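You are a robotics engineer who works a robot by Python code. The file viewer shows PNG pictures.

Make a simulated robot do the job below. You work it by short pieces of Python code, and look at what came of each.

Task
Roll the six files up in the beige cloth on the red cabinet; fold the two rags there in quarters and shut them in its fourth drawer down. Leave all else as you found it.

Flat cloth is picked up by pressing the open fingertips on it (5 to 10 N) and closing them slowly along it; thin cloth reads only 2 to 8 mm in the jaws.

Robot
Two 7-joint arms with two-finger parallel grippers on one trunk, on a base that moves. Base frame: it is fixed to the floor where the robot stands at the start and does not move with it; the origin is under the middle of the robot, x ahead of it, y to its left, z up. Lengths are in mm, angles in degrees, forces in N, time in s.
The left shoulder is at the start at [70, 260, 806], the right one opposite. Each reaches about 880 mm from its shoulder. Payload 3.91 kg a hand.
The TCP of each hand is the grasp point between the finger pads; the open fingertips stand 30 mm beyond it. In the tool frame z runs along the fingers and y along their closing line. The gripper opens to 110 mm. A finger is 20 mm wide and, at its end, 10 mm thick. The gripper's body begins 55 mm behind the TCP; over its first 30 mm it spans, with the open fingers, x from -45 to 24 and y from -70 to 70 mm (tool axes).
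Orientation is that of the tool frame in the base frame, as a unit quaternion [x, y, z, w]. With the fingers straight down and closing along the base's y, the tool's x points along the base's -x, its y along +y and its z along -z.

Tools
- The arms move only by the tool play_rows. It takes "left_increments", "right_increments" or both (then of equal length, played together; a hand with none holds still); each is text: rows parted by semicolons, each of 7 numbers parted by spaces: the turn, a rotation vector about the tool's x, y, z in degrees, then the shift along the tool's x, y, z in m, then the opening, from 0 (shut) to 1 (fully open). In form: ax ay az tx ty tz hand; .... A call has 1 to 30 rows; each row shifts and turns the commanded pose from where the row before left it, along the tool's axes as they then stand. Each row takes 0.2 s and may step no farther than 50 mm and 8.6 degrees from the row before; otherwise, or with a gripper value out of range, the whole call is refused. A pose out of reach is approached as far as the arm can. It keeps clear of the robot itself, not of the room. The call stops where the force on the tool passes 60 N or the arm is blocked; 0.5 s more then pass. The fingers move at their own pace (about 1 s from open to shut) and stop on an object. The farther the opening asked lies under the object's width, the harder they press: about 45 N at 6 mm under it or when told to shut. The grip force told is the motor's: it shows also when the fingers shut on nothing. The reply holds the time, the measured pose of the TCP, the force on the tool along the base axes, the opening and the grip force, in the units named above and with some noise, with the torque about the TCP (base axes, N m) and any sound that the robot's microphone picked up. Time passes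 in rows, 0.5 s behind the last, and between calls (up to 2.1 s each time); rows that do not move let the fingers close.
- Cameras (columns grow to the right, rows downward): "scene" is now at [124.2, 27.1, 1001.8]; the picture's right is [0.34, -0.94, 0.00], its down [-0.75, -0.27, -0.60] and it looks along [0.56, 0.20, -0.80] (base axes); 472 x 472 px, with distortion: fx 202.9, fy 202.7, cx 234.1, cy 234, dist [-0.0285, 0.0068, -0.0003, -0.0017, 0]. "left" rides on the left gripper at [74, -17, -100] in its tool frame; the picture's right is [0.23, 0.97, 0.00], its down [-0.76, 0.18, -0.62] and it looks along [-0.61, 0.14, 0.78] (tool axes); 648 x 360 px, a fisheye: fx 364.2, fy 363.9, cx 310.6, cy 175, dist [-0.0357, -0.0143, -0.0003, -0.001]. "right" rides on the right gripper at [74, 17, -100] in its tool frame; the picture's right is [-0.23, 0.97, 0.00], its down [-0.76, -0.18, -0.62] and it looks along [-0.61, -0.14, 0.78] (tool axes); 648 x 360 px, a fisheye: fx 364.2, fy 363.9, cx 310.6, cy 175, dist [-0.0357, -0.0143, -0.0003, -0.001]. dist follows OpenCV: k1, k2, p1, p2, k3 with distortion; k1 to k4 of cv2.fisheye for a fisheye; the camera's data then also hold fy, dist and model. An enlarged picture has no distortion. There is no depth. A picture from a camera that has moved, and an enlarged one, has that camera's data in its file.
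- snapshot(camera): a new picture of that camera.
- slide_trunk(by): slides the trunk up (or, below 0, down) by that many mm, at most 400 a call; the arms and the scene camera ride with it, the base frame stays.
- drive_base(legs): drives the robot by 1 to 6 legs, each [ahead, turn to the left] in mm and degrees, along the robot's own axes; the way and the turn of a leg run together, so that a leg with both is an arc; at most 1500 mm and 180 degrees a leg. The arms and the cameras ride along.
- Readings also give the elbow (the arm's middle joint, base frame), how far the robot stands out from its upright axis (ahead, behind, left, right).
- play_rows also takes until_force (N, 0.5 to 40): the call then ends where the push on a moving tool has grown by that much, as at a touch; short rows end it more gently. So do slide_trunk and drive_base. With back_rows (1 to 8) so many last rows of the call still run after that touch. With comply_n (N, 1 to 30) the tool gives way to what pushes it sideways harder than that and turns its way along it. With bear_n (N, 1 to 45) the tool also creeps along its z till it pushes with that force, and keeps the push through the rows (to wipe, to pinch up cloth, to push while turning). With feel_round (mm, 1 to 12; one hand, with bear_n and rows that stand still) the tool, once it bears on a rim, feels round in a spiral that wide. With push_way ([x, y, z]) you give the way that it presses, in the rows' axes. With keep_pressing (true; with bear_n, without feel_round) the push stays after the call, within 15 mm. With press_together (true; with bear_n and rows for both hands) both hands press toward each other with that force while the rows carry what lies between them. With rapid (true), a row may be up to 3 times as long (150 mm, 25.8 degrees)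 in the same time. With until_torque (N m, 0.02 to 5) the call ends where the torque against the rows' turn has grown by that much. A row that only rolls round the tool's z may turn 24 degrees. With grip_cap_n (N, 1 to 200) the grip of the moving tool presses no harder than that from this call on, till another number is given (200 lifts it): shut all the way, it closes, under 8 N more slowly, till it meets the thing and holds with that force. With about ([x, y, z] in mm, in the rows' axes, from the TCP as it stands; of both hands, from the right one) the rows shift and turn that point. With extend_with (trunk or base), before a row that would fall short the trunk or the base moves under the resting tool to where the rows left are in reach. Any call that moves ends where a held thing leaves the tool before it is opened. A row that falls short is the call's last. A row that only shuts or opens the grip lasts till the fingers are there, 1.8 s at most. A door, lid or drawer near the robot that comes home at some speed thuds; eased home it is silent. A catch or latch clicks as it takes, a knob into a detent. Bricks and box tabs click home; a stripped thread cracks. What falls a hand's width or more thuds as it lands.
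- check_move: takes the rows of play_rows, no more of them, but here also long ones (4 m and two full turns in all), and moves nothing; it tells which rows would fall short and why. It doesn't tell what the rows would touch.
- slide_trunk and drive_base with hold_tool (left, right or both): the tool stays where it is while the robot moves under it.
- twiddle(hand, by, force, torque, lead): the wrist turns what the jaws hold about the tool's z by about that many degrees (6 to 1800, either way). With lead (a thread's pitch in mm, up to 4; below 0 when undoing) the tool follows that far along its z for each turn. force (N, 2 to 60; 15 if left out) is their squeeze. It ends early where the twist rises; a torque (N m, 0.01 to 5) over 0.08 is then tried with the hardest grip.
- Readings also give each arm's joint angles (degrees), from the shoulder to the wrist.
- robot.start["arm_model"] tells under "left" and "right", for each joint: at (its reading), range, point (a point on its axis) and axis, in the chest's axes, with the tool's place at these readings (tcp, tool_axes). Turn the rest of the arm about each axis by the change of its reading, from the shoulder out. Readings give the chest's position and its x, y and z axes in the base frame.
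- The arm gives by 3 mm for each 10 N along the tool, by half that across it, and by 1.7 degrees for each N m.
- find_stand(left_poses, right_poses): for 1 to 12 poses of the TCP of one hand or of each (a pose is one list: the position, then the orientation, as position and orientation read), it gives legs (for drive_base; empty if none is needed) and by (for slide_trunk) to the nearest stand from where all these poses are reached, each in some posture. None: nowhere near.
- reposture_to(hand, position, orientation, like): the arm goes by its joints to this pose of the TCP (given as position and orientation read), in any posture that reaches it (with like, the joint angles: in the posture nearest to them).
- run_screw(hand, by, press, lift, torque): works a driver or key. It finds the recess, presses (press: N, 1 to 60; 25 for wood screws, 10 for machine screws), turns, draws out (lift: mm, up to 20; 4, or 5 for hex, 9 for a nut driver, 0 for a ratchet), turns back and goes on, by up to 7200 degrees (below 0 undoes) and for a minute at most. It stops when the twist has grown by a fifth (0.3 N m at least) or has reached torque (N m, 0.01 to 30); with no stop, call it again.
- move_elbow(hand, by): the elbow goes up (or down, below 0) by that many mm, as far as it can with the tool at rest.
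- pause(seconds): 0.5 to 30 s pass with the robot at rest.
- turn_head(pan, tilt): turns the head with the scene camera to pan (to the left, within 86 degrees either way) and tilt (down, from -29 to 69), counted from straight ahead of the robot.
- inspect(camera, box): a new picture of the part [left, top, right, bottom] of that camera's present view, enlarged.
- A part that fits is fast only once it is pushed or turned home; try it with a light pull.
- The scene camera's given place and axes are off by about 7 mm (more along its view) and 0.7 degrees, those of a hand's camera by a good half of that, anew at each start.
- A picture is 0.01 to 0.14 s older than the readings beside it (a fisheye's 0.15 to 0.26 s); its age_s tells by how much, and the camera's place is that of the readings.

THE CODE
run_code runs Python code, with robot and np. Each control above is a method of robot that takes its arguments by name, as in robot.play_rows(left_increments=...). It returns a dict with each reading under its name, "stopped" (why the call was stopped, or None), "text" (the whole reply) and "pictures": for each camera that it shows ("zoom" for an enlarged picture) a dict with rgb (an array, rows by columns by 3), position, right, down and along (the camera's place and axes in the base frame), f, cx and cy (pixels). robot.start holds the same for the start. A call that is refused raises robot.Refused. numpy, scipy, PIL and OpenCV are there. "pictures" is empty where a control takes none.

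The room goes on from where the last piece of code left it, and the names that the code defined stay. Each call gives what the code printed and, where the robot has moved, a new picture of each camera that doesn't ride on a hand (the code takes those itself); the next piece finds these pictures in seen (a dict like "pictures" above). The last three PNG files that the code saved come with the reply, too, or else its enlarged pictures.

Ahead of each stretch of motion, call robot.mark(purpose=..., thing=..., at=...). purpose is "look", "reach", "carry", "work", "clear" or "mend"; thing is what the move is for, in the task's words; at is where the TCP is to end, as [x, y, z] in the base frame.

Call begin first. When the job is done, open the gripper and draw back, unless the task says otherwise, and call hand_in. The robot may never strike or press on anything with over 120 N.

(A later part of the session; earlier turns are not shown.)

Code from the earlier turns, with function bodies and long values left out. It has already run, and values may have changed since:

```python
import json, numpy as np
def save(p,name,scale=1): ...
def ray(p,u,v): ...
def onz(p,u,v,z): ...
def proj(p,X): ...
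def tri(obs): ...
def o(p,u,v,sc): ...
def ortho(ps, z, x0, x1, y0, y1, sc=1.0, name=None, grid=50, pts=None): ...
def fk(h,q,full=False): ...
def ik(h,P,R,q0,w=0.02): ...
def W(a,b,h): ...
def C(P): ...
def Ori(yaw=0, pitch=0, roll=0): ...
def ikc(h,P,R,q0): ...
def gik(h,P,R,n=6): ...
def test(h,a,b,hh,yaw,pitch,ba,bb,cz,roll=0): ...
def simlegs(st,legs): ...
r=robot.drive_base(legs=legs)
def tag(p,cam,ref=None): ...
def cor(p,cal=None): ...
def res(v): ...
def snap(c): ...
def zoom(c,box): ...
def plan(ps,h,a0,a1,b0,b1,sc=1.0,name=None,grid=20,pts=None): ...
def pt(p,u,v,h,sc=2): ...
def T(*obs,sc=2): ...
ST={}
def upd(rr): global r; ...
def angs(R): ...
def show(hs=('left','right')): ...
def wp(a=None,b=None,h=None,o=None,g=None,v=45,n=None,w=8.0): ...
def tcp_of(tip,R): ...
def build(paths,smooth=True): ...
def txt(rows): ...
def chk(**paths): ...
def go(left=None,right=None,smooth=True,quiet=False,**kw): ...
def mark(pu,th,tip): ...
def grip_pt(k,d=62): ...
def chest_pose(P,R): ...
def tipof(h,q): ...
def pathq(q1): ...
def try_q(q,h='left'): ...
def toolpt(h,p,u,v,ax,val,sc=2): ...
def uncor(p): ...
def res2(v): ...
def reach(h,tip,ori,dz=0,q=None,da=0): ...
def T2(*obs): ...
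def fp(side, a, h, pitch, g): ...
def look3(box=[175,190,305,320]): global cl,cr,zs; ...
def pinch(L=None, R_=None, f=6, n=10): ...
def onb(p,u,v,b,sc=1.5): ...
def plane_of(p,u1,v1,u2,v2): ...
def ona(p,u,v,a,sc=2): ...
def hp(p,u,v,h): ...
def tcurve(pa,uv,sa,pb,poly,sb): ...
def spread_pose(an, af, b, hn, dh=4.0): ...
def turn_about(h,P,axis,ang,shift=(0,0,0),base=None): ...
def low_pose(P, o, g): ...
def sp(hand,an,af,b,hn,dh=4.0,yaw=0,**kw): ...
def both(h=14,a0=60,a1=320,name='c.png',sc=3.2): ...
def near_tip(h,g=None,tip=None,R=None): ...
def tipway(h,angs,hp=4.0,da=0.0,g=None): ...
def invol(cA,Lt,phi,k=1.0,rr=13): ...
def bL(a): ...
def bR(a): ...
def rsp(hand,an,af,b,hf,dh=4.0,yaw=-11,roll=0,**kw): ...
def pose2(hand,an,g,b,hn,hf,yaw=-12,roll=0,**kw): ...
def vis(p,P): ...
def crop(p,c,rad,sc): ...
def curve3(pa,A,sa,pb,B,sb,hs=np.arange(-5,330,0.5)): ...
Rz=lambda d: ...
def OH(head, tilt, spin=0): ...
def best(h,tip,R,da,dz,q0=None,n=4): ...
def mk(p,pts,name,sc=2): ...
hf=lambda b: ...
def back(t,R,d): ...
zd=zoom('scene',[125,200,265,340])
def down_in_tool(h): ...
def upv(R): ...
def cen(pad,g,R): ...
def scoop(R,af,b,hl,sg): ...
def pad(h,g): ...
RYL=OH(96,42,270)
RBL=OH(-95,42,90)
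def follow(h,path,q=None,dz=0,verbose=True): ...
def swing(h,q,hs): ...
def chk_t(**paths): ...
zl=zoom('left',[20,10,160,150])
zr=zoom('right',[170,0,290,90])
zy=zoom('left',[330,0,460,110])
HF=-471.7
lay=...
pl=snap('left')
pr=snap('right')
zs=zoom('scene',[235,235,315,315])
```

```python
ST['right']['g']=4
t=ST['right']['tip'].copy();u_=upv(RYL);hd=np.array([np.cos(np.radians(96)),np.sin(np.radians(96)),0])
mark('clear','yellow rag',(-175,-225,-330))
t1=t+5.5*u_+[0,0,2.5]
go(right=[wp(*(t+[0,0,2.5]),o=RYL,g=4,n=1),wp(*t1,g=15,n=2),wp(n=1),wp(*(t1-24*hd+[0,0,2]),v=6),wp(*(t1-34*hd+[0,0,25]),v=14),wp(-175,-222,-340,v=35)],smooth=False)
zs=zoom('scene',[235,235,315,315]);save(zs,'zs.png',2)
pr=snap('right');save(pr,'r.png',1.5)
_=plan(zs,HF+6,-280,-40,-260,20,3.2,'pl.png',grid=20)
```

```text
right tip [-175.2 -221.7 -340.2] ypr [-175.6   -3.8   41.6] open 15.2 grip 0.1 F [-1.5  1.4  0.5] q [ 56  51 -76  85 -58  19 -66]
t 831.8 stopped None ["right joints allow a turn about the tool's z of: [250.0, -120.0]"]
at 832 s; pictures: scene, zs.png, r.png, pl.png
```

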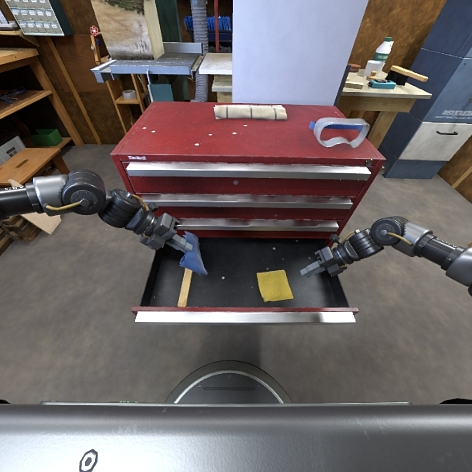

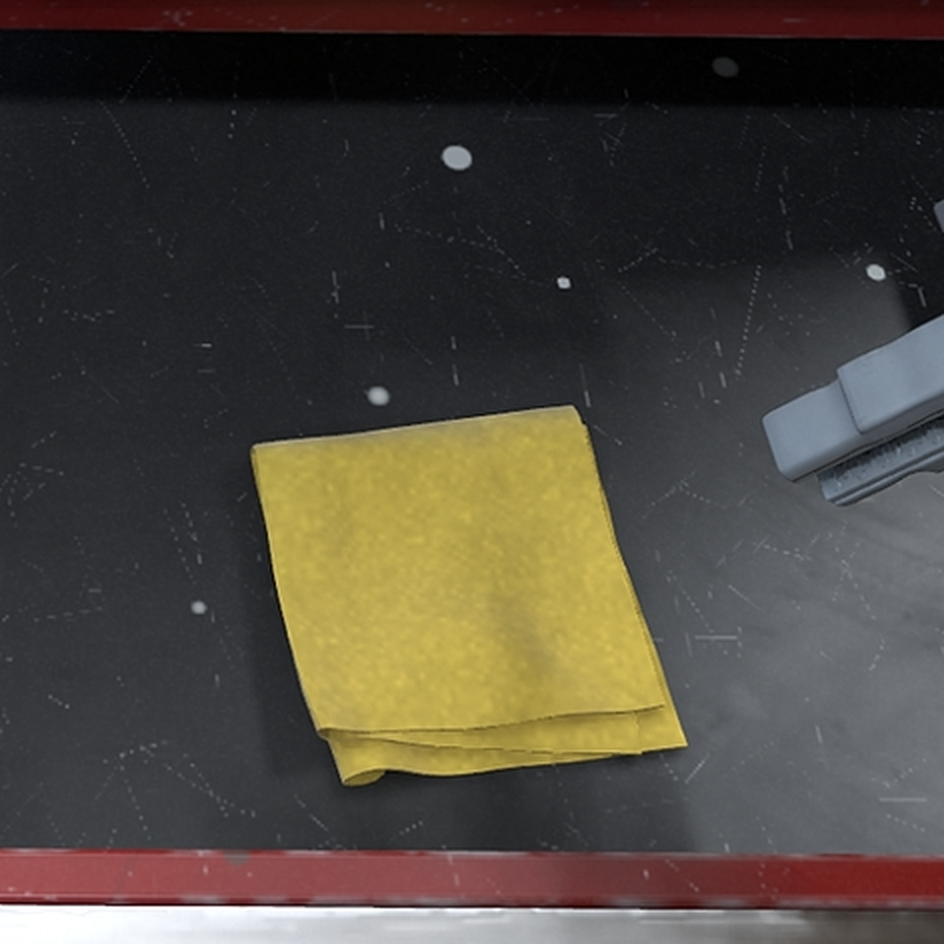

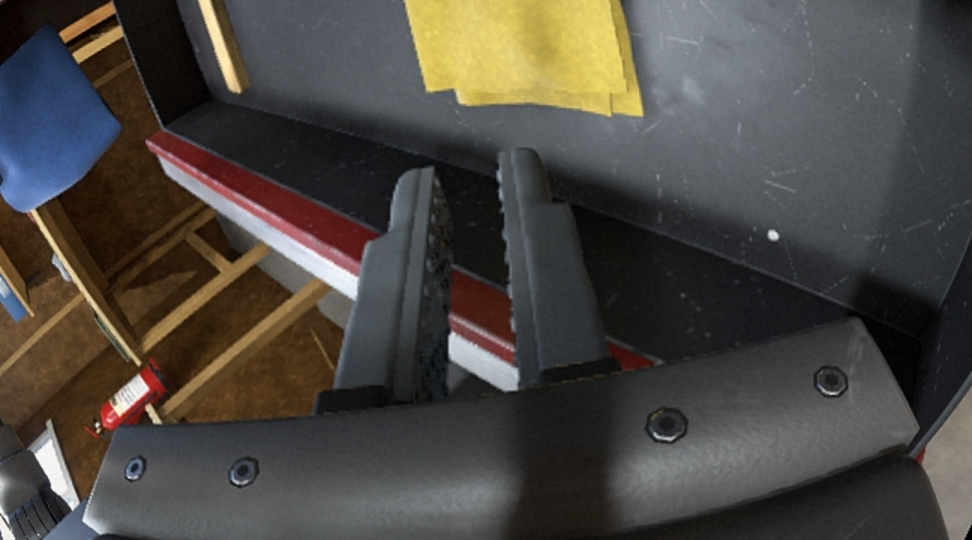

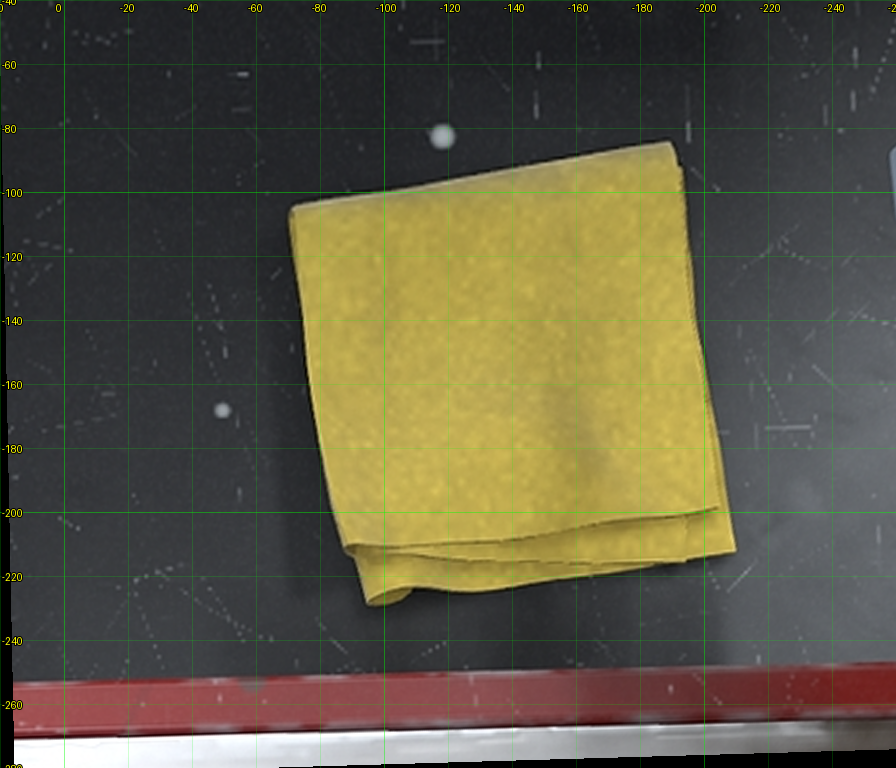

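```python
zr=zoom('right',[340,0,450,100]);save(zr,'zr.png',1.5)
zb=zoom('scene',[160,220,230,290]);save(zb,'zb.png',2)
zr2=zoom('right',[0,5,110,155]);save(zr2,'zr2.png',1.5)
```

```text
at 832 s; pictures: zr.png, zb.png, zr2.png
```

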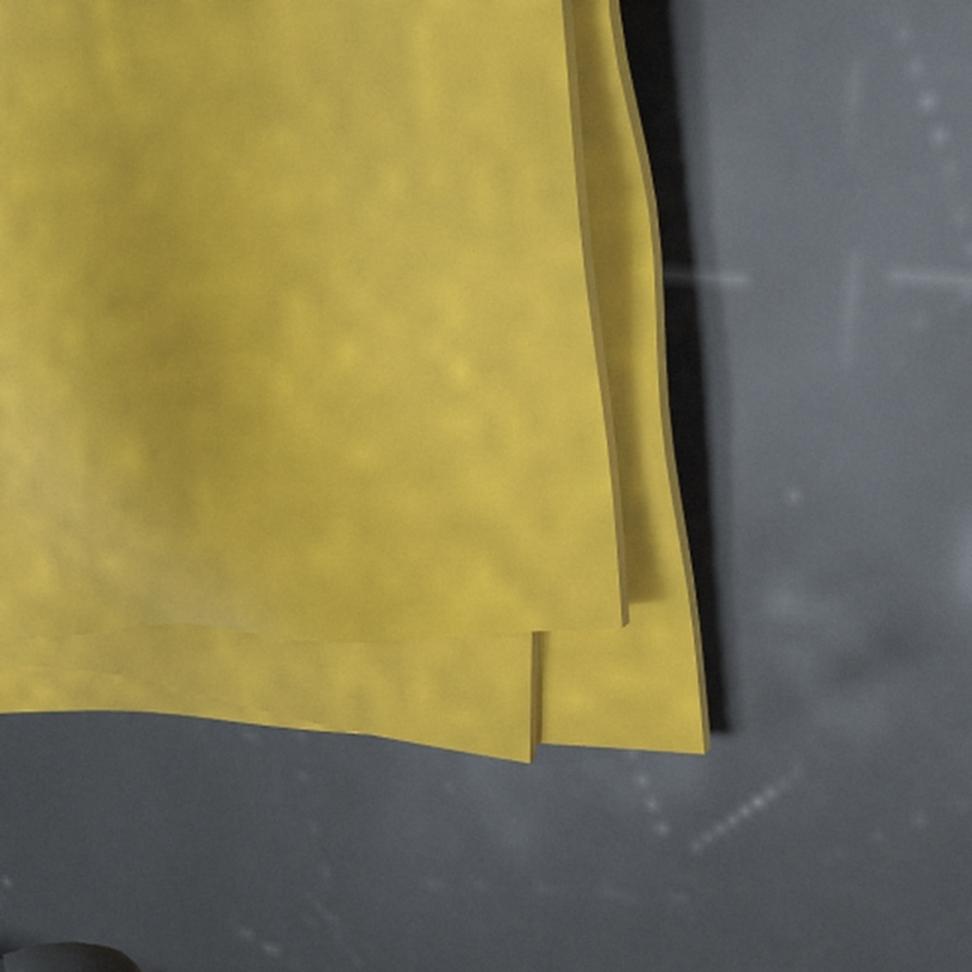

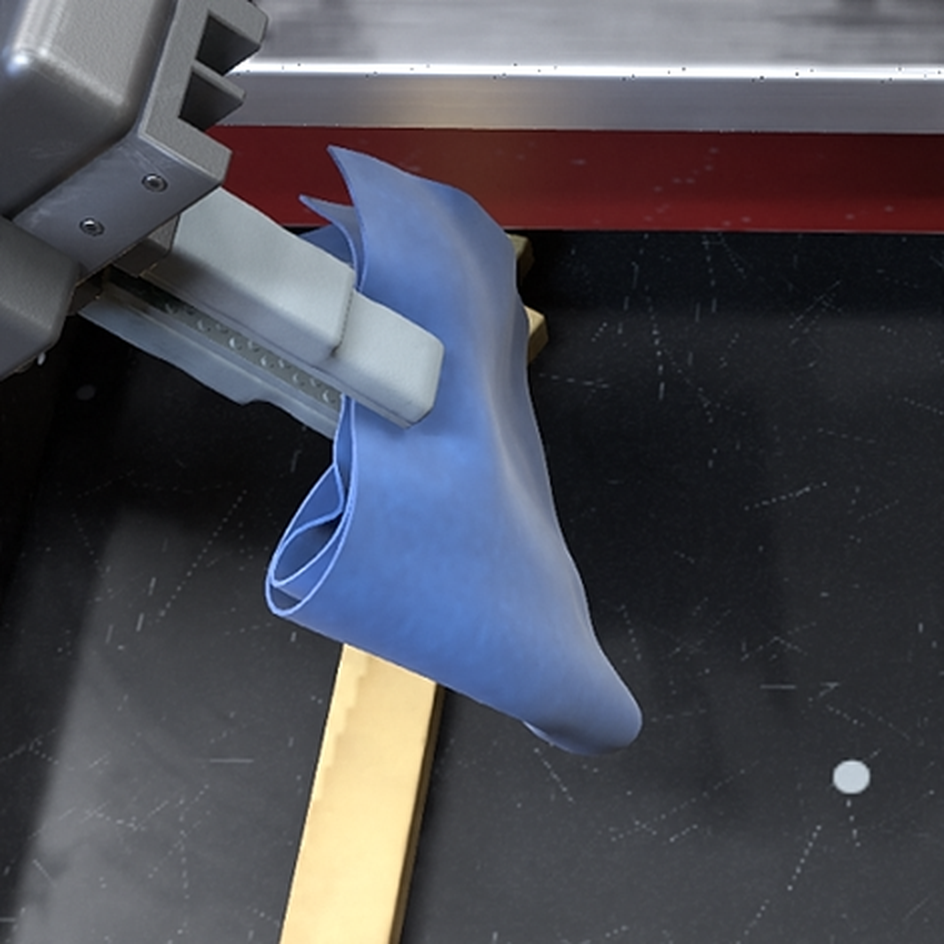

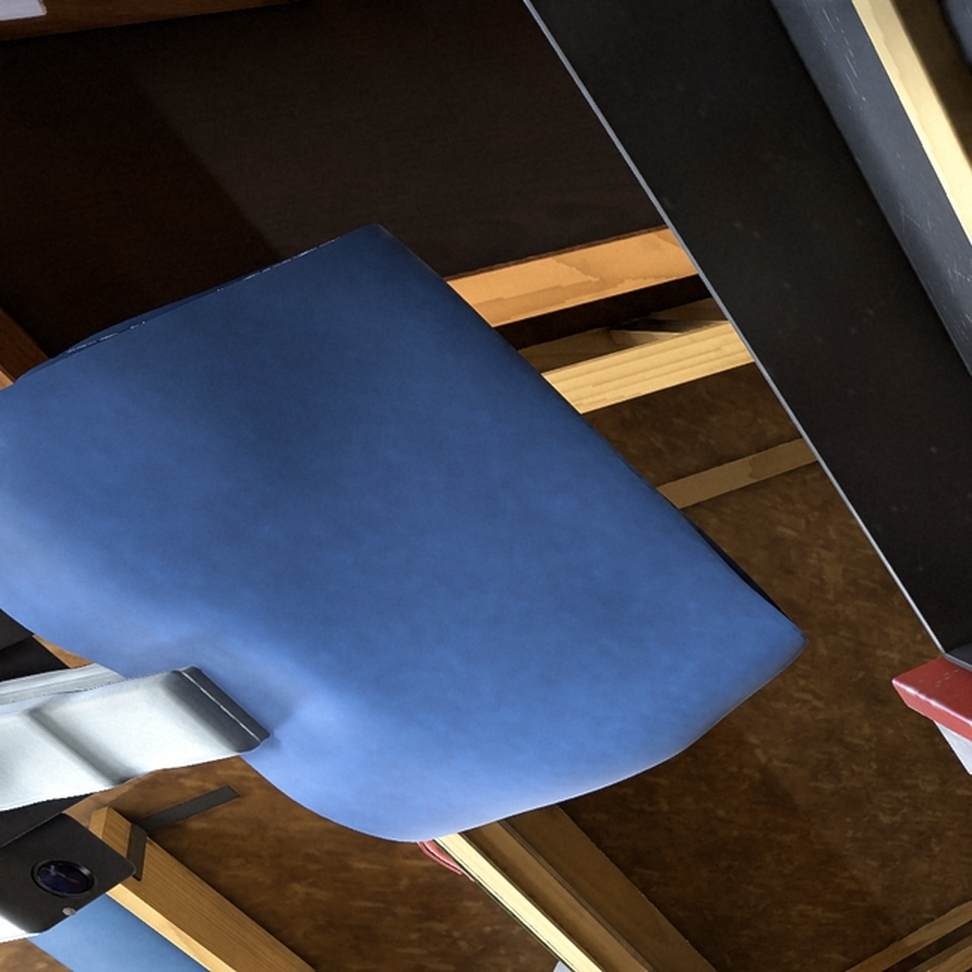

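```python
ST['left']['g']=0
mark('carry','blue rag into the fourth drawer',(-206,132,HF+15-8))
lay=[wp(-165,70,-275,o=RBL,v=35),wp(-157,22,HF+122,v=25),wp(-159,46,HF+96,v=16),wp(-165,80,HF+69,v=16),wp(-174,110,HF+47,v=14),wp(-190,127,HF+34,v=10)]
tx=chk_t(left=lay+[wp(-206,132,HF+15)]);print(tx)
if 'every row' in tx: go(left=lay)
pl=snap('left');save(pl,'l.png',1.5);pr=snap('right');save(pr,'r.png',1.5)
zs=zoom('scene',[170,235,250,315]);save(zs,'zs.png',2)
```

```text
every row is in reach
left tip [-189.   127.6 -438. ] ypr [176.1  -3.1 -41.9] open 4.8 grip 12.1 F [ 0.3 -0.2 -0.2] q [  62   30 -107   78  -27   15  -50]
t 836.1 stopped None ["left joints allow a turn about the tool's z of: [140.0, -260.0]"]
at 836 s; pictures: scene, l.png, r.png, zs.png
```

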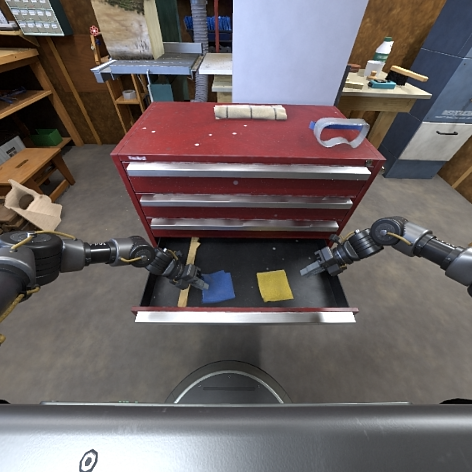

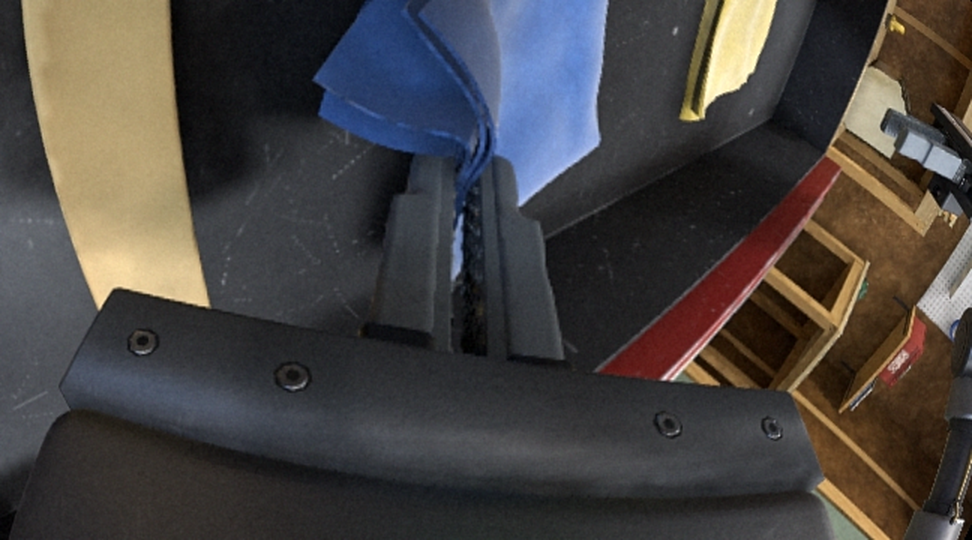

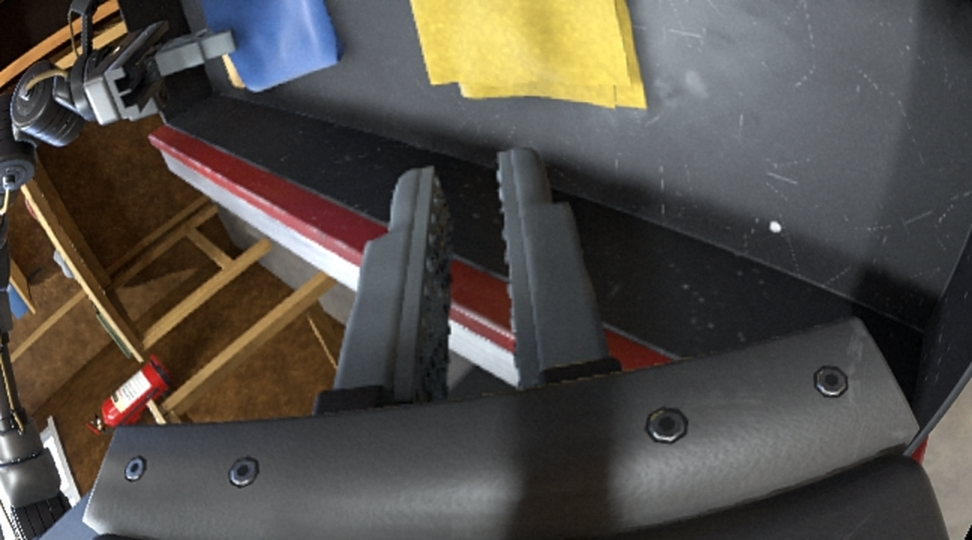

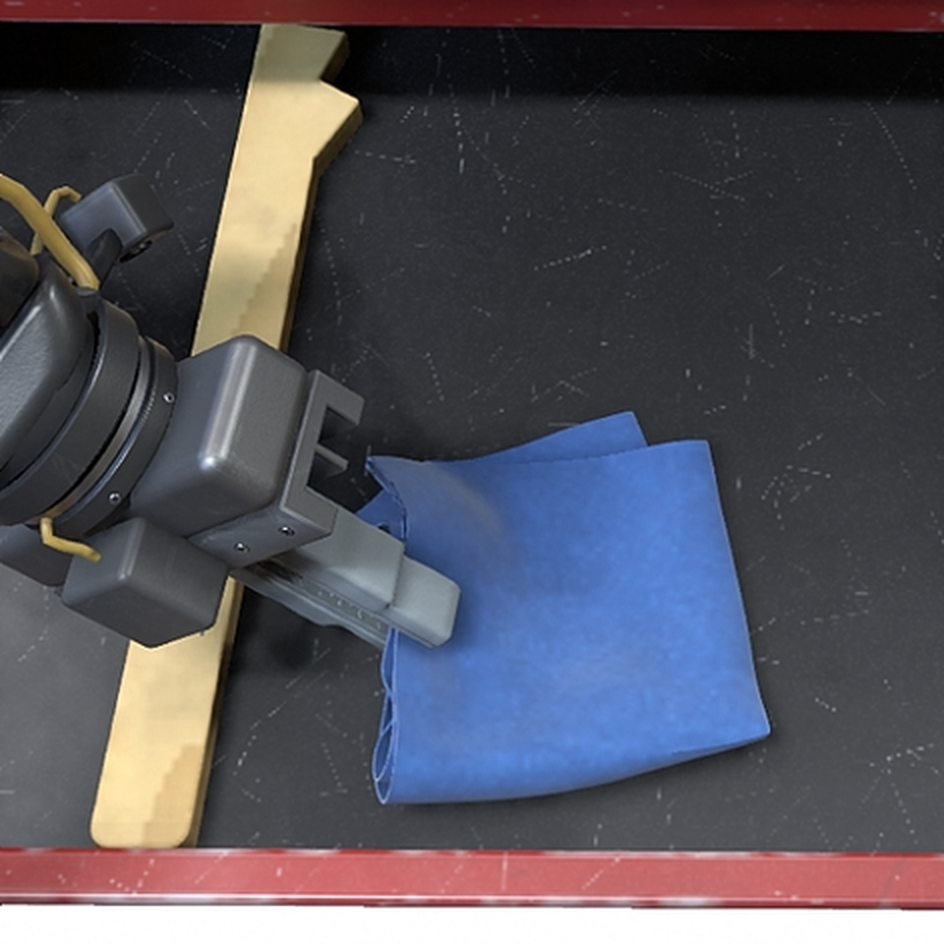

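```python
zl=zoom('left',[180,0,360,150]);im=zl['rgb'].astype(float)/255;q=dict(zl);q['rgb']=(np.clip(im*1.1,0,1)**0.7*255).astype(np.uint8);save(q,'zl.png',1.5)
zb=zoom('scene',[192,266,222,296]);im=zb['rgb'].astype(float)/255;q=dict(zb);q['rgb']=(np.clip(im*1.2,0,1)**0.7*255).astype(np.uint8);save(q,'zb.png',2)
for nm,(u,v) in {'ply2':(314,80),'ply1':(319,114),'ply3':(404,8)}.items():
    print(nm,[pt(pl,u,v,HF+h,1.5).round() for h in (0,10,20,30)])
_=plan(zs,HF+4,-300,-60,-30,250,3.2,'pl.png',grid=20)
```

```text
ply2 [array([-167.,  156., -472.]), array([-162.,  161., -462.]), array([-157.,  167., -452.]), array([-152.,  172., -442.])]
ply1 [array([-178.,  154., -472.]), array([-172.,  160., -462.]), array([-166.,  165., -452.]), array([-160.,  170., -442.])]
ply3 [array([-149.,  128., -472.]), array([-145.,  136., -462.]), array([-142.,  143., -452.]), array([-138.,  151., -442.])]
at 836 s; pictures: zl.png, zb.png, pl.png
```

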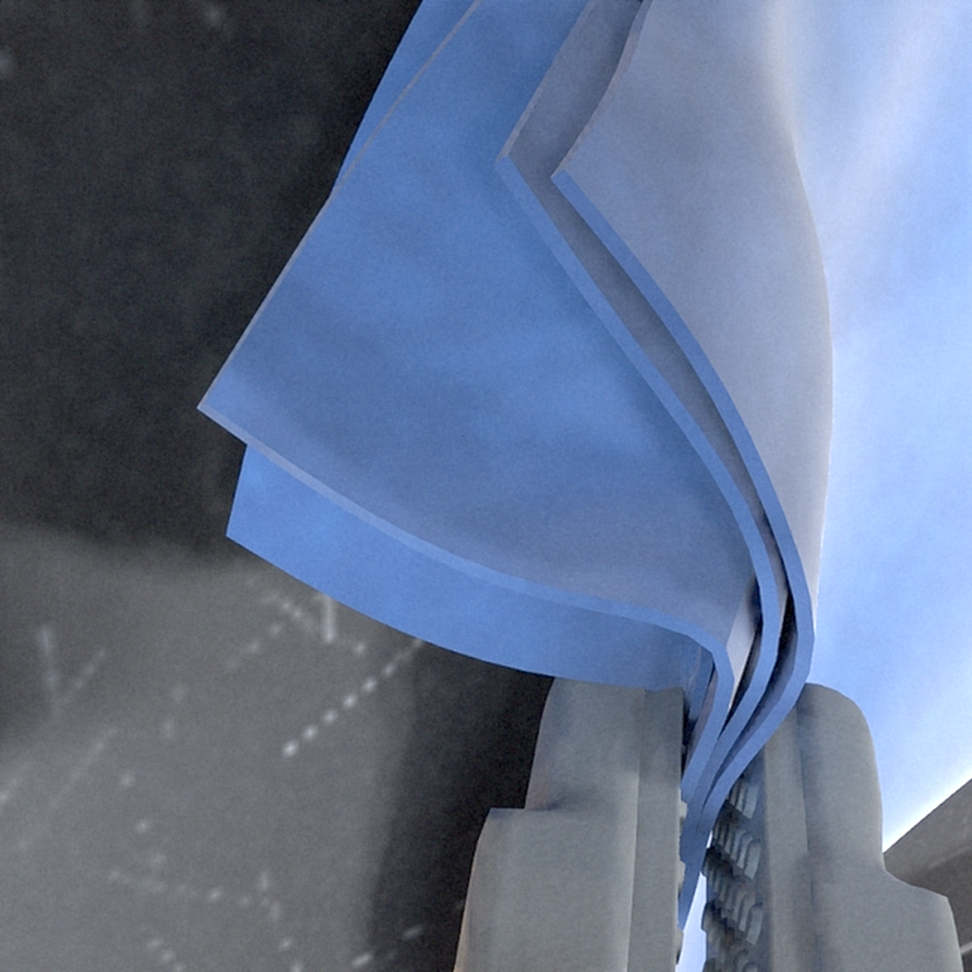

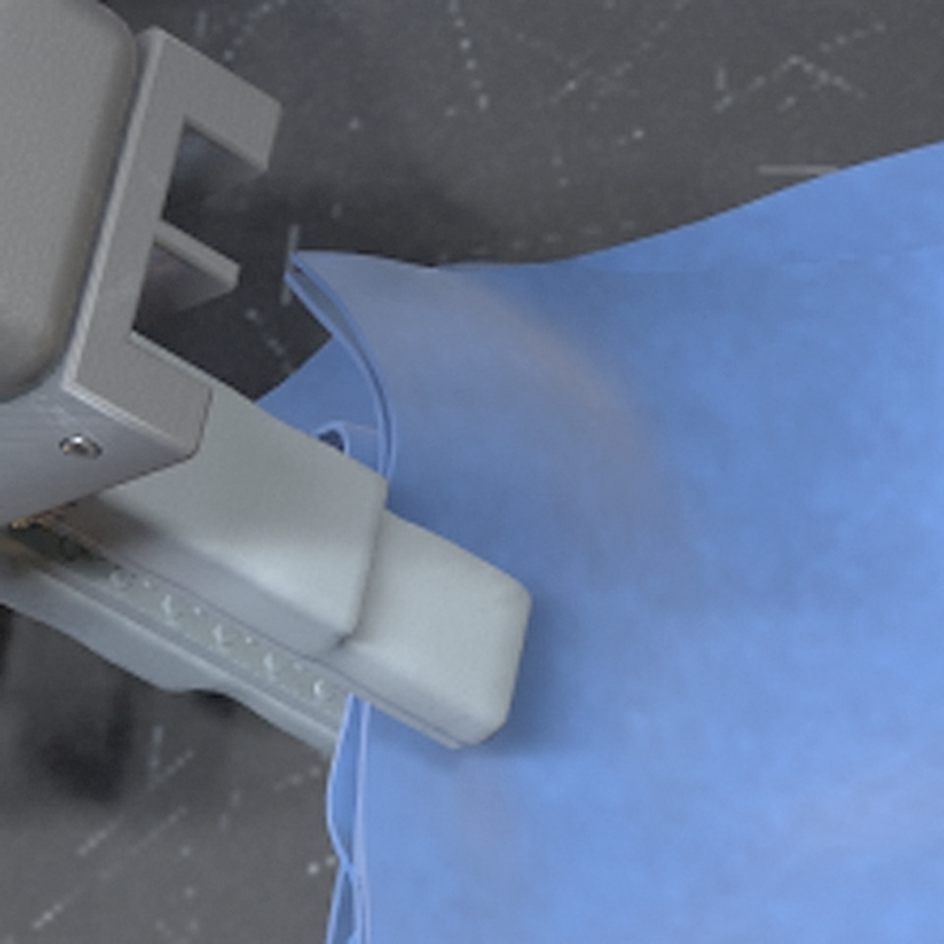

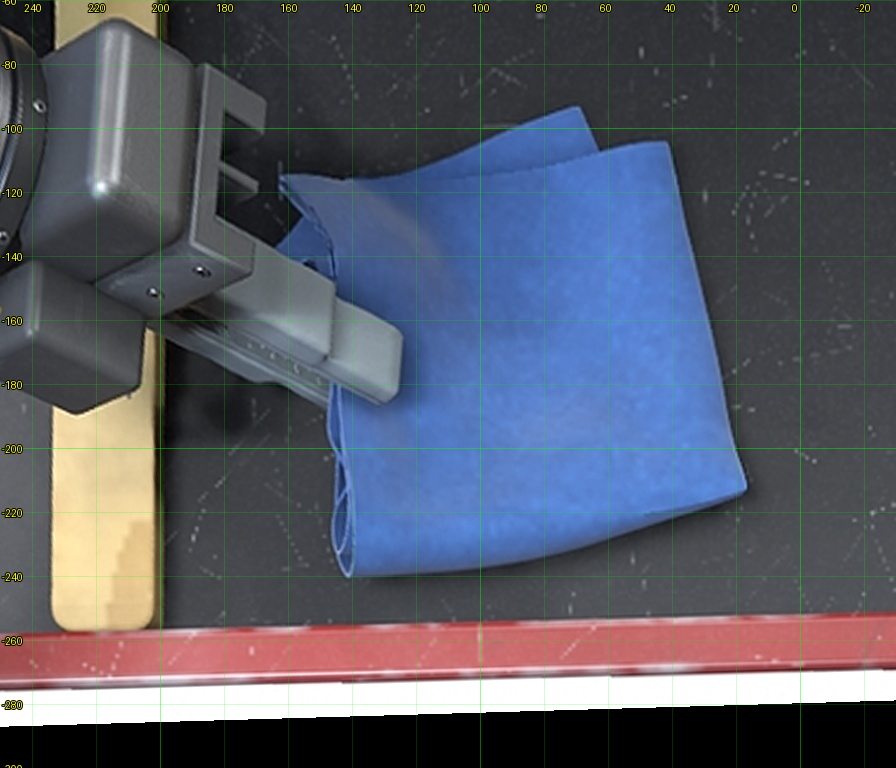

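```python
ST['left']['g']=0
go(left=[wp(-195,130,HF+25,v=6),wp(-207,137,HF+20,v=6),wp(-217,143,HF+16,v=6)])
pl=snap('left');save(pl,'l.png',1.5)
zs=zoom('scene',[170,235,250,315]);save(zs,'zs.png',2)
zl=zoom('left',[180,0,360,150]);im=zl['rgb'].astype(float)/255;q=dict(zl);q['rgb']=(np.clip(im*1.1,0,1)**0.7*255).astype(np.uint8);save(q,'zl.png',1.5)
```

```text
left tip [-216.6  143.1 -455.3] ypr [176.2  -3.  -41.9] open 4.8 grip 12.6 F [ 0.4 -0.   0.1] q [  59   33 -108   81  -25   13  -52]
t 838.1 stopped None ["left joints allow a turn about the tool's z of: [140.0, -250.0]"]
at 838 s; pictures: scene, l.png, zs.png, zl.png
```

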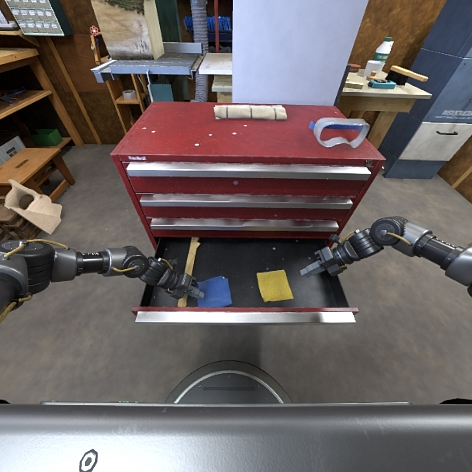

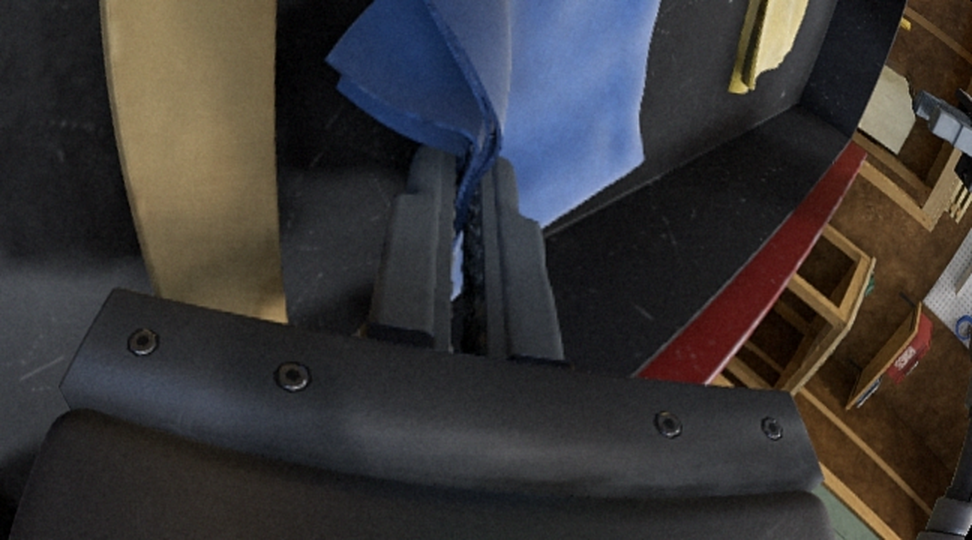

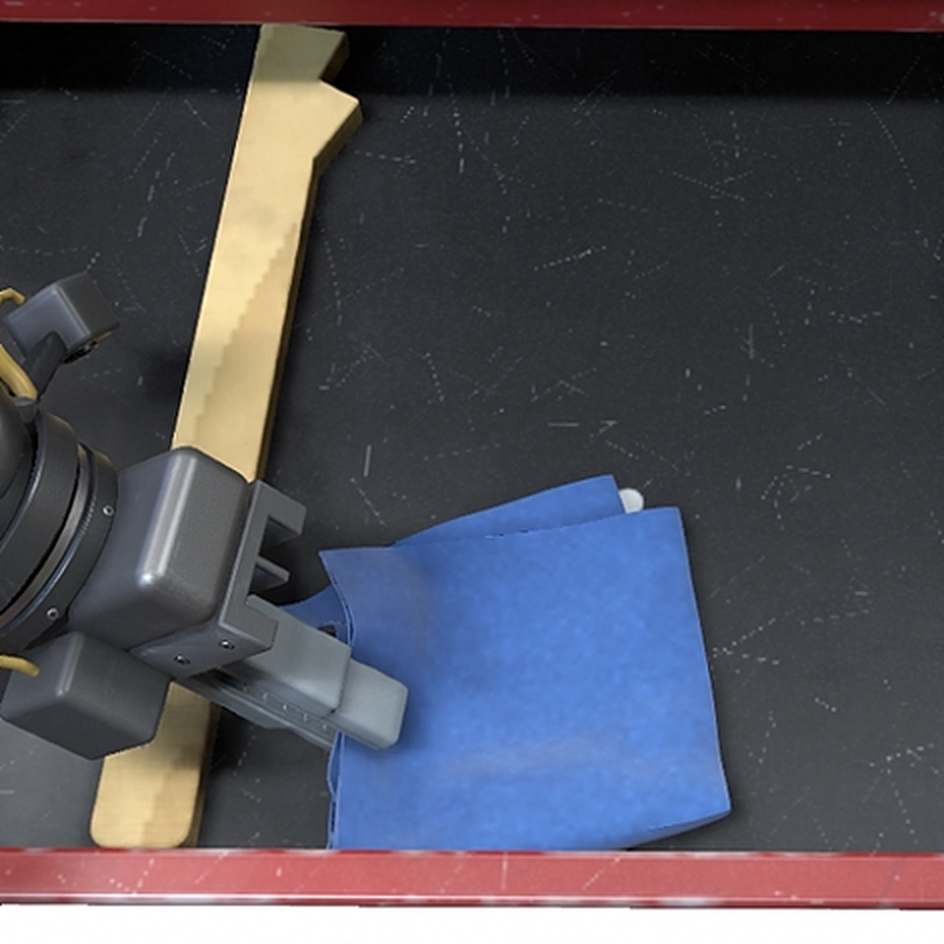

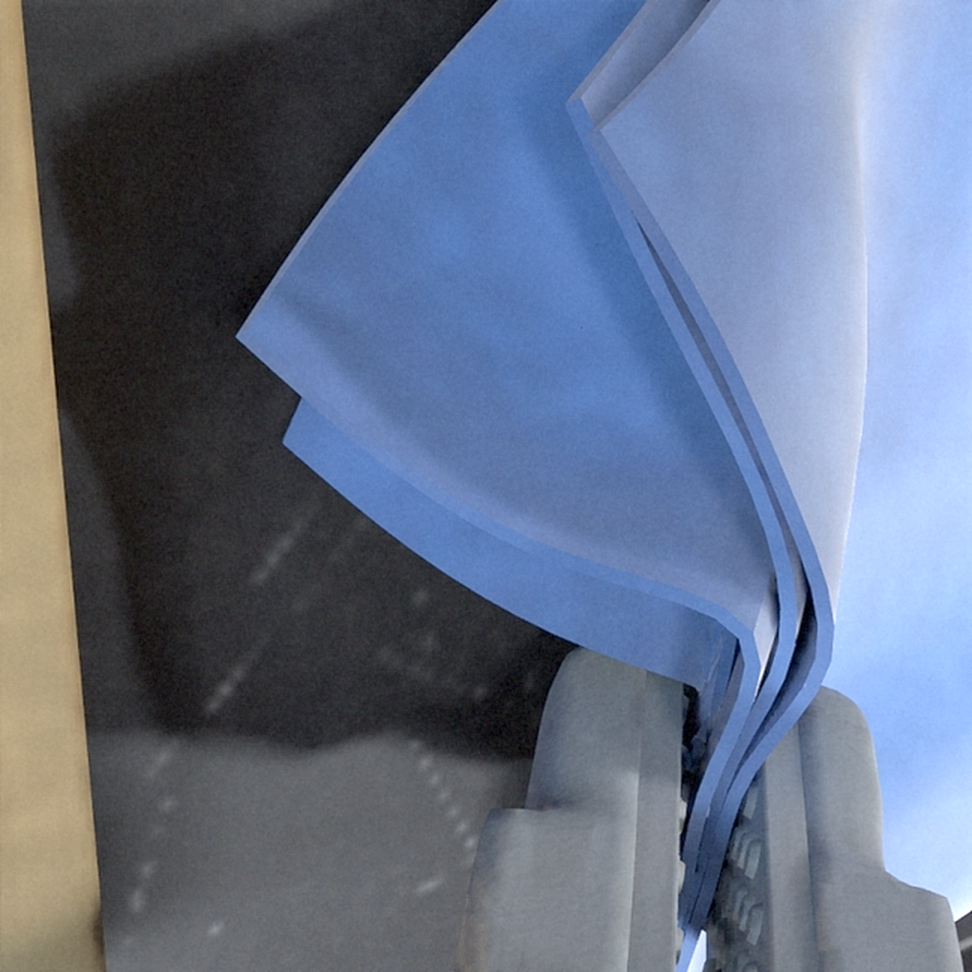

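```python
ST['left']['g']=4.8
t=ST['left']['tip'].copy();u_=upv(RBL);hd=np.array([np.cos(np.radians(-95)),np.sin(np.radians(-95)),0])
mark('clear','blue rag',(-195,180,-400))
t1=t+5.5*u_+[0,0,0.5]
go(left=[wp(*t1,o=RBL,g=16,n=2),wp(n=2),wp(*(t1-26*hd+[0,0,2]),v=6),wp(*(t1-34*hd+[0,0,25]),v=14),wp(-195,180,-395,v=25)],smooth=False)
zs=zoom('scene',[180,250,250,320]);save(zs,'zs.png',2)
pl=snap('left');save(pl,'l.png',1.5)
_=plan(zs,HF+5,-300,-60,-30,250,3.2,'pl.png',grid=20)
```

```text
left tip [-194.9  179.6 -394.8] ypr [176.1  -3.4 -41.8] open 16.0 grip 0.1 F [ 0.1 -0.  -0.3] q [  67   39 -108   87  -30   17  -50]
t 841.1 stopped None ["left joints allow a turn about the tool's z of: [140.0, -240.0]"]
at 841 s; pictures: scene, zs.png, l.png, pl.png
```

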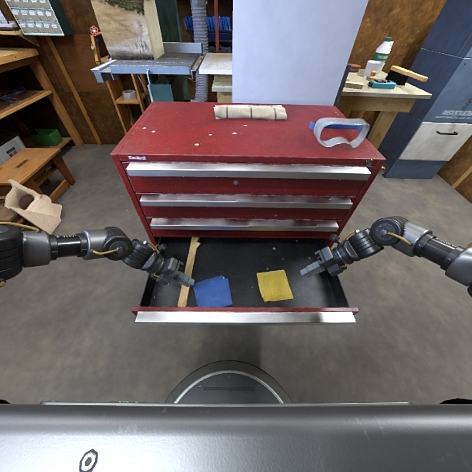

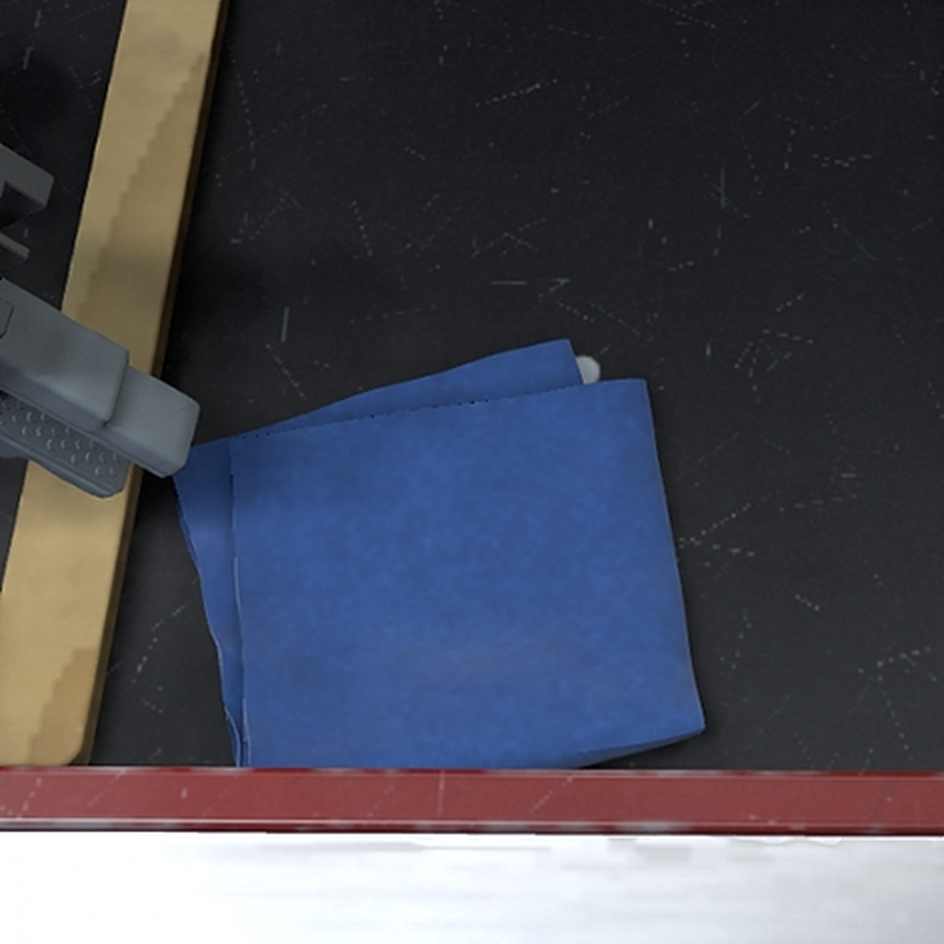

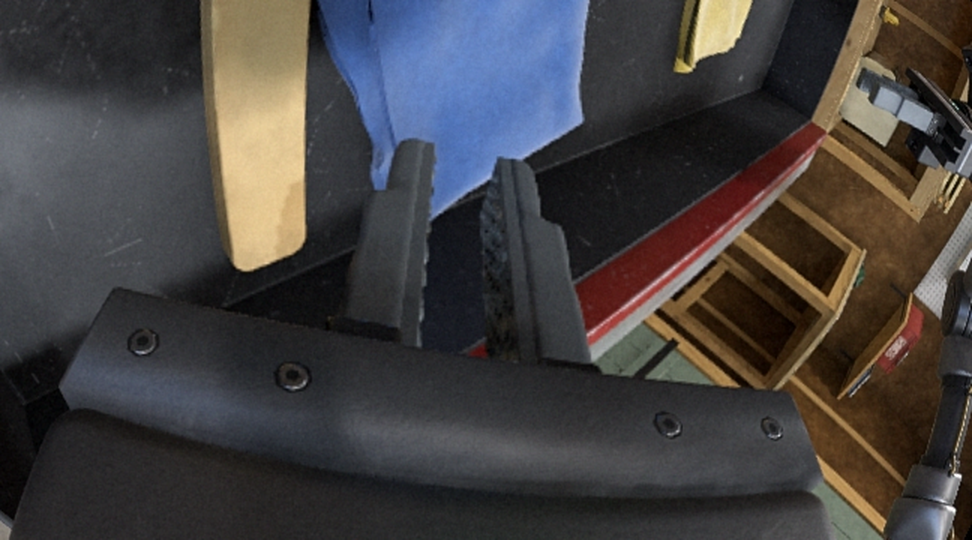

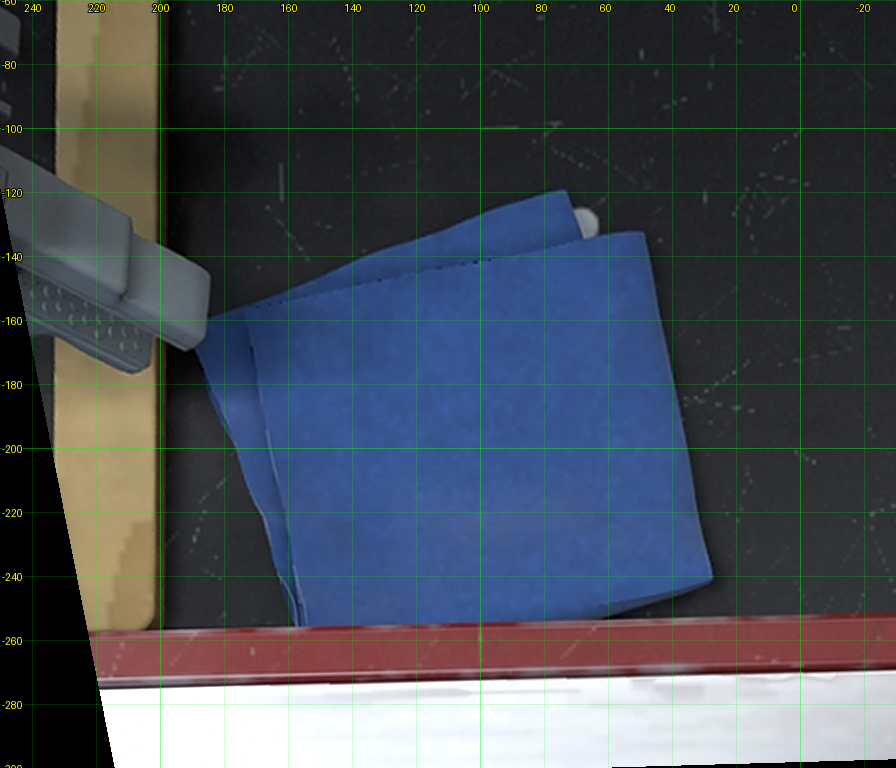

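```python
zl=zoom('left',[190,0,410,160]);save(zl,'zl.png',1.5)
def area(P):
    P=np.array(P,float);x,y=P.T;return abs(x@np.roll(y,1)-y@np.roll(x,1))/2
print('blue',area([(-120,73),(-133,49),(-240,27),(-275,150),(-161,190)]),'yellow',area([(-105,-71),(-85,-190),(-212,-209),(-228,-95)]))
print('spine near',pt(pl,435,215,HF+8,1.5),pt(pl,378,190,HF+8,1.5),'far',pt(pl,582,122,HF+8,1.5))
RP=OH(25,68,270)
hfo=lambda b:hf(b)-309
pR_=[wp(-255,-215,-322,o=OH(65,52,270),g=8,v=35),wp(-352,-195,-335,o=RP,g=0,v=35),wp(-350,-186,-385,v=20)]
pL_=[wp(-230,215,-315,v=35,g=30),wp(-300,290,-250,g=60,v=35),wp()]
print(chk_t(right=pR_+[wp(-20,-178,-385)],left=pL_+[wp()]))
```

```text
blue 16815.0 yellow 14949.5
spine near [-278.2  120.3 -463.7] [-249.9  157.  -463.7] far [-247.    12.3 -463.7]
every row is in reach
at 841 s; pictures: scene, zl.png
```

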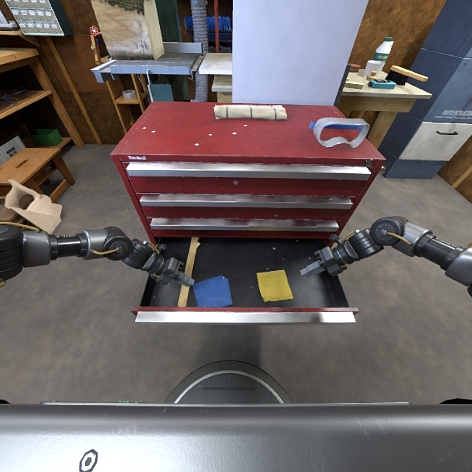

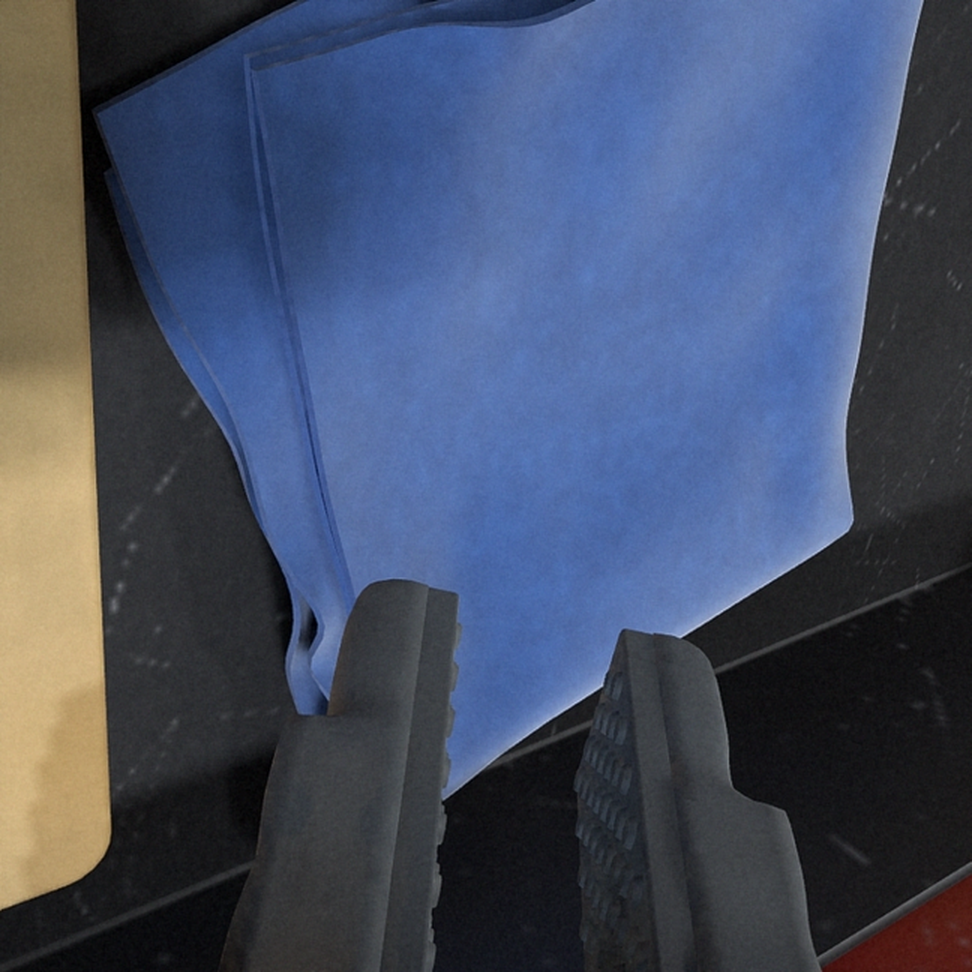

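```python
ST['right']['g']=15;ST['left']['g']=16
mark('reach','handle of the fourth drawer',(-350,-186,-405))
go(right=pR_,left=pL_)
print(C(r['right_elbow']))
zs=zoom('scene',[150,215,330,335]);save(zs,'zs.png',2)
pr=snap('right');mk(pr,[(hf(b)-309,b-7,h) for b in (0,-100,-150,-200,-250) for h in (-373.5,-396.5)],'r.png',1.5)
```

```text
left tip [-299.7  289.7 -249. ] ypr [176.3  -3.2 -41.5] open 59.6 grip 0.1 F [ 0.1 -0.2  0. ] q [  81   69 -106  120  -42   16  -46]
right tip [-350.4 -185.8 -386.1] ypr [141.4  57.   46.6] open 0.0 grip 32.5 F [-1.7  1.4  0.6] q [-14  49 -70 117  47  -8 -70]
t 844.3 stopped None ["left joints allow a turn about the tool's z of: [120.0, -220.0]", "right joints allow a turn about the tool's z of: [240.0, -100.0]"]
[-645.9 -503.5 -163.8]
at 844 s; pictures: scene, zs.png, r.png
```

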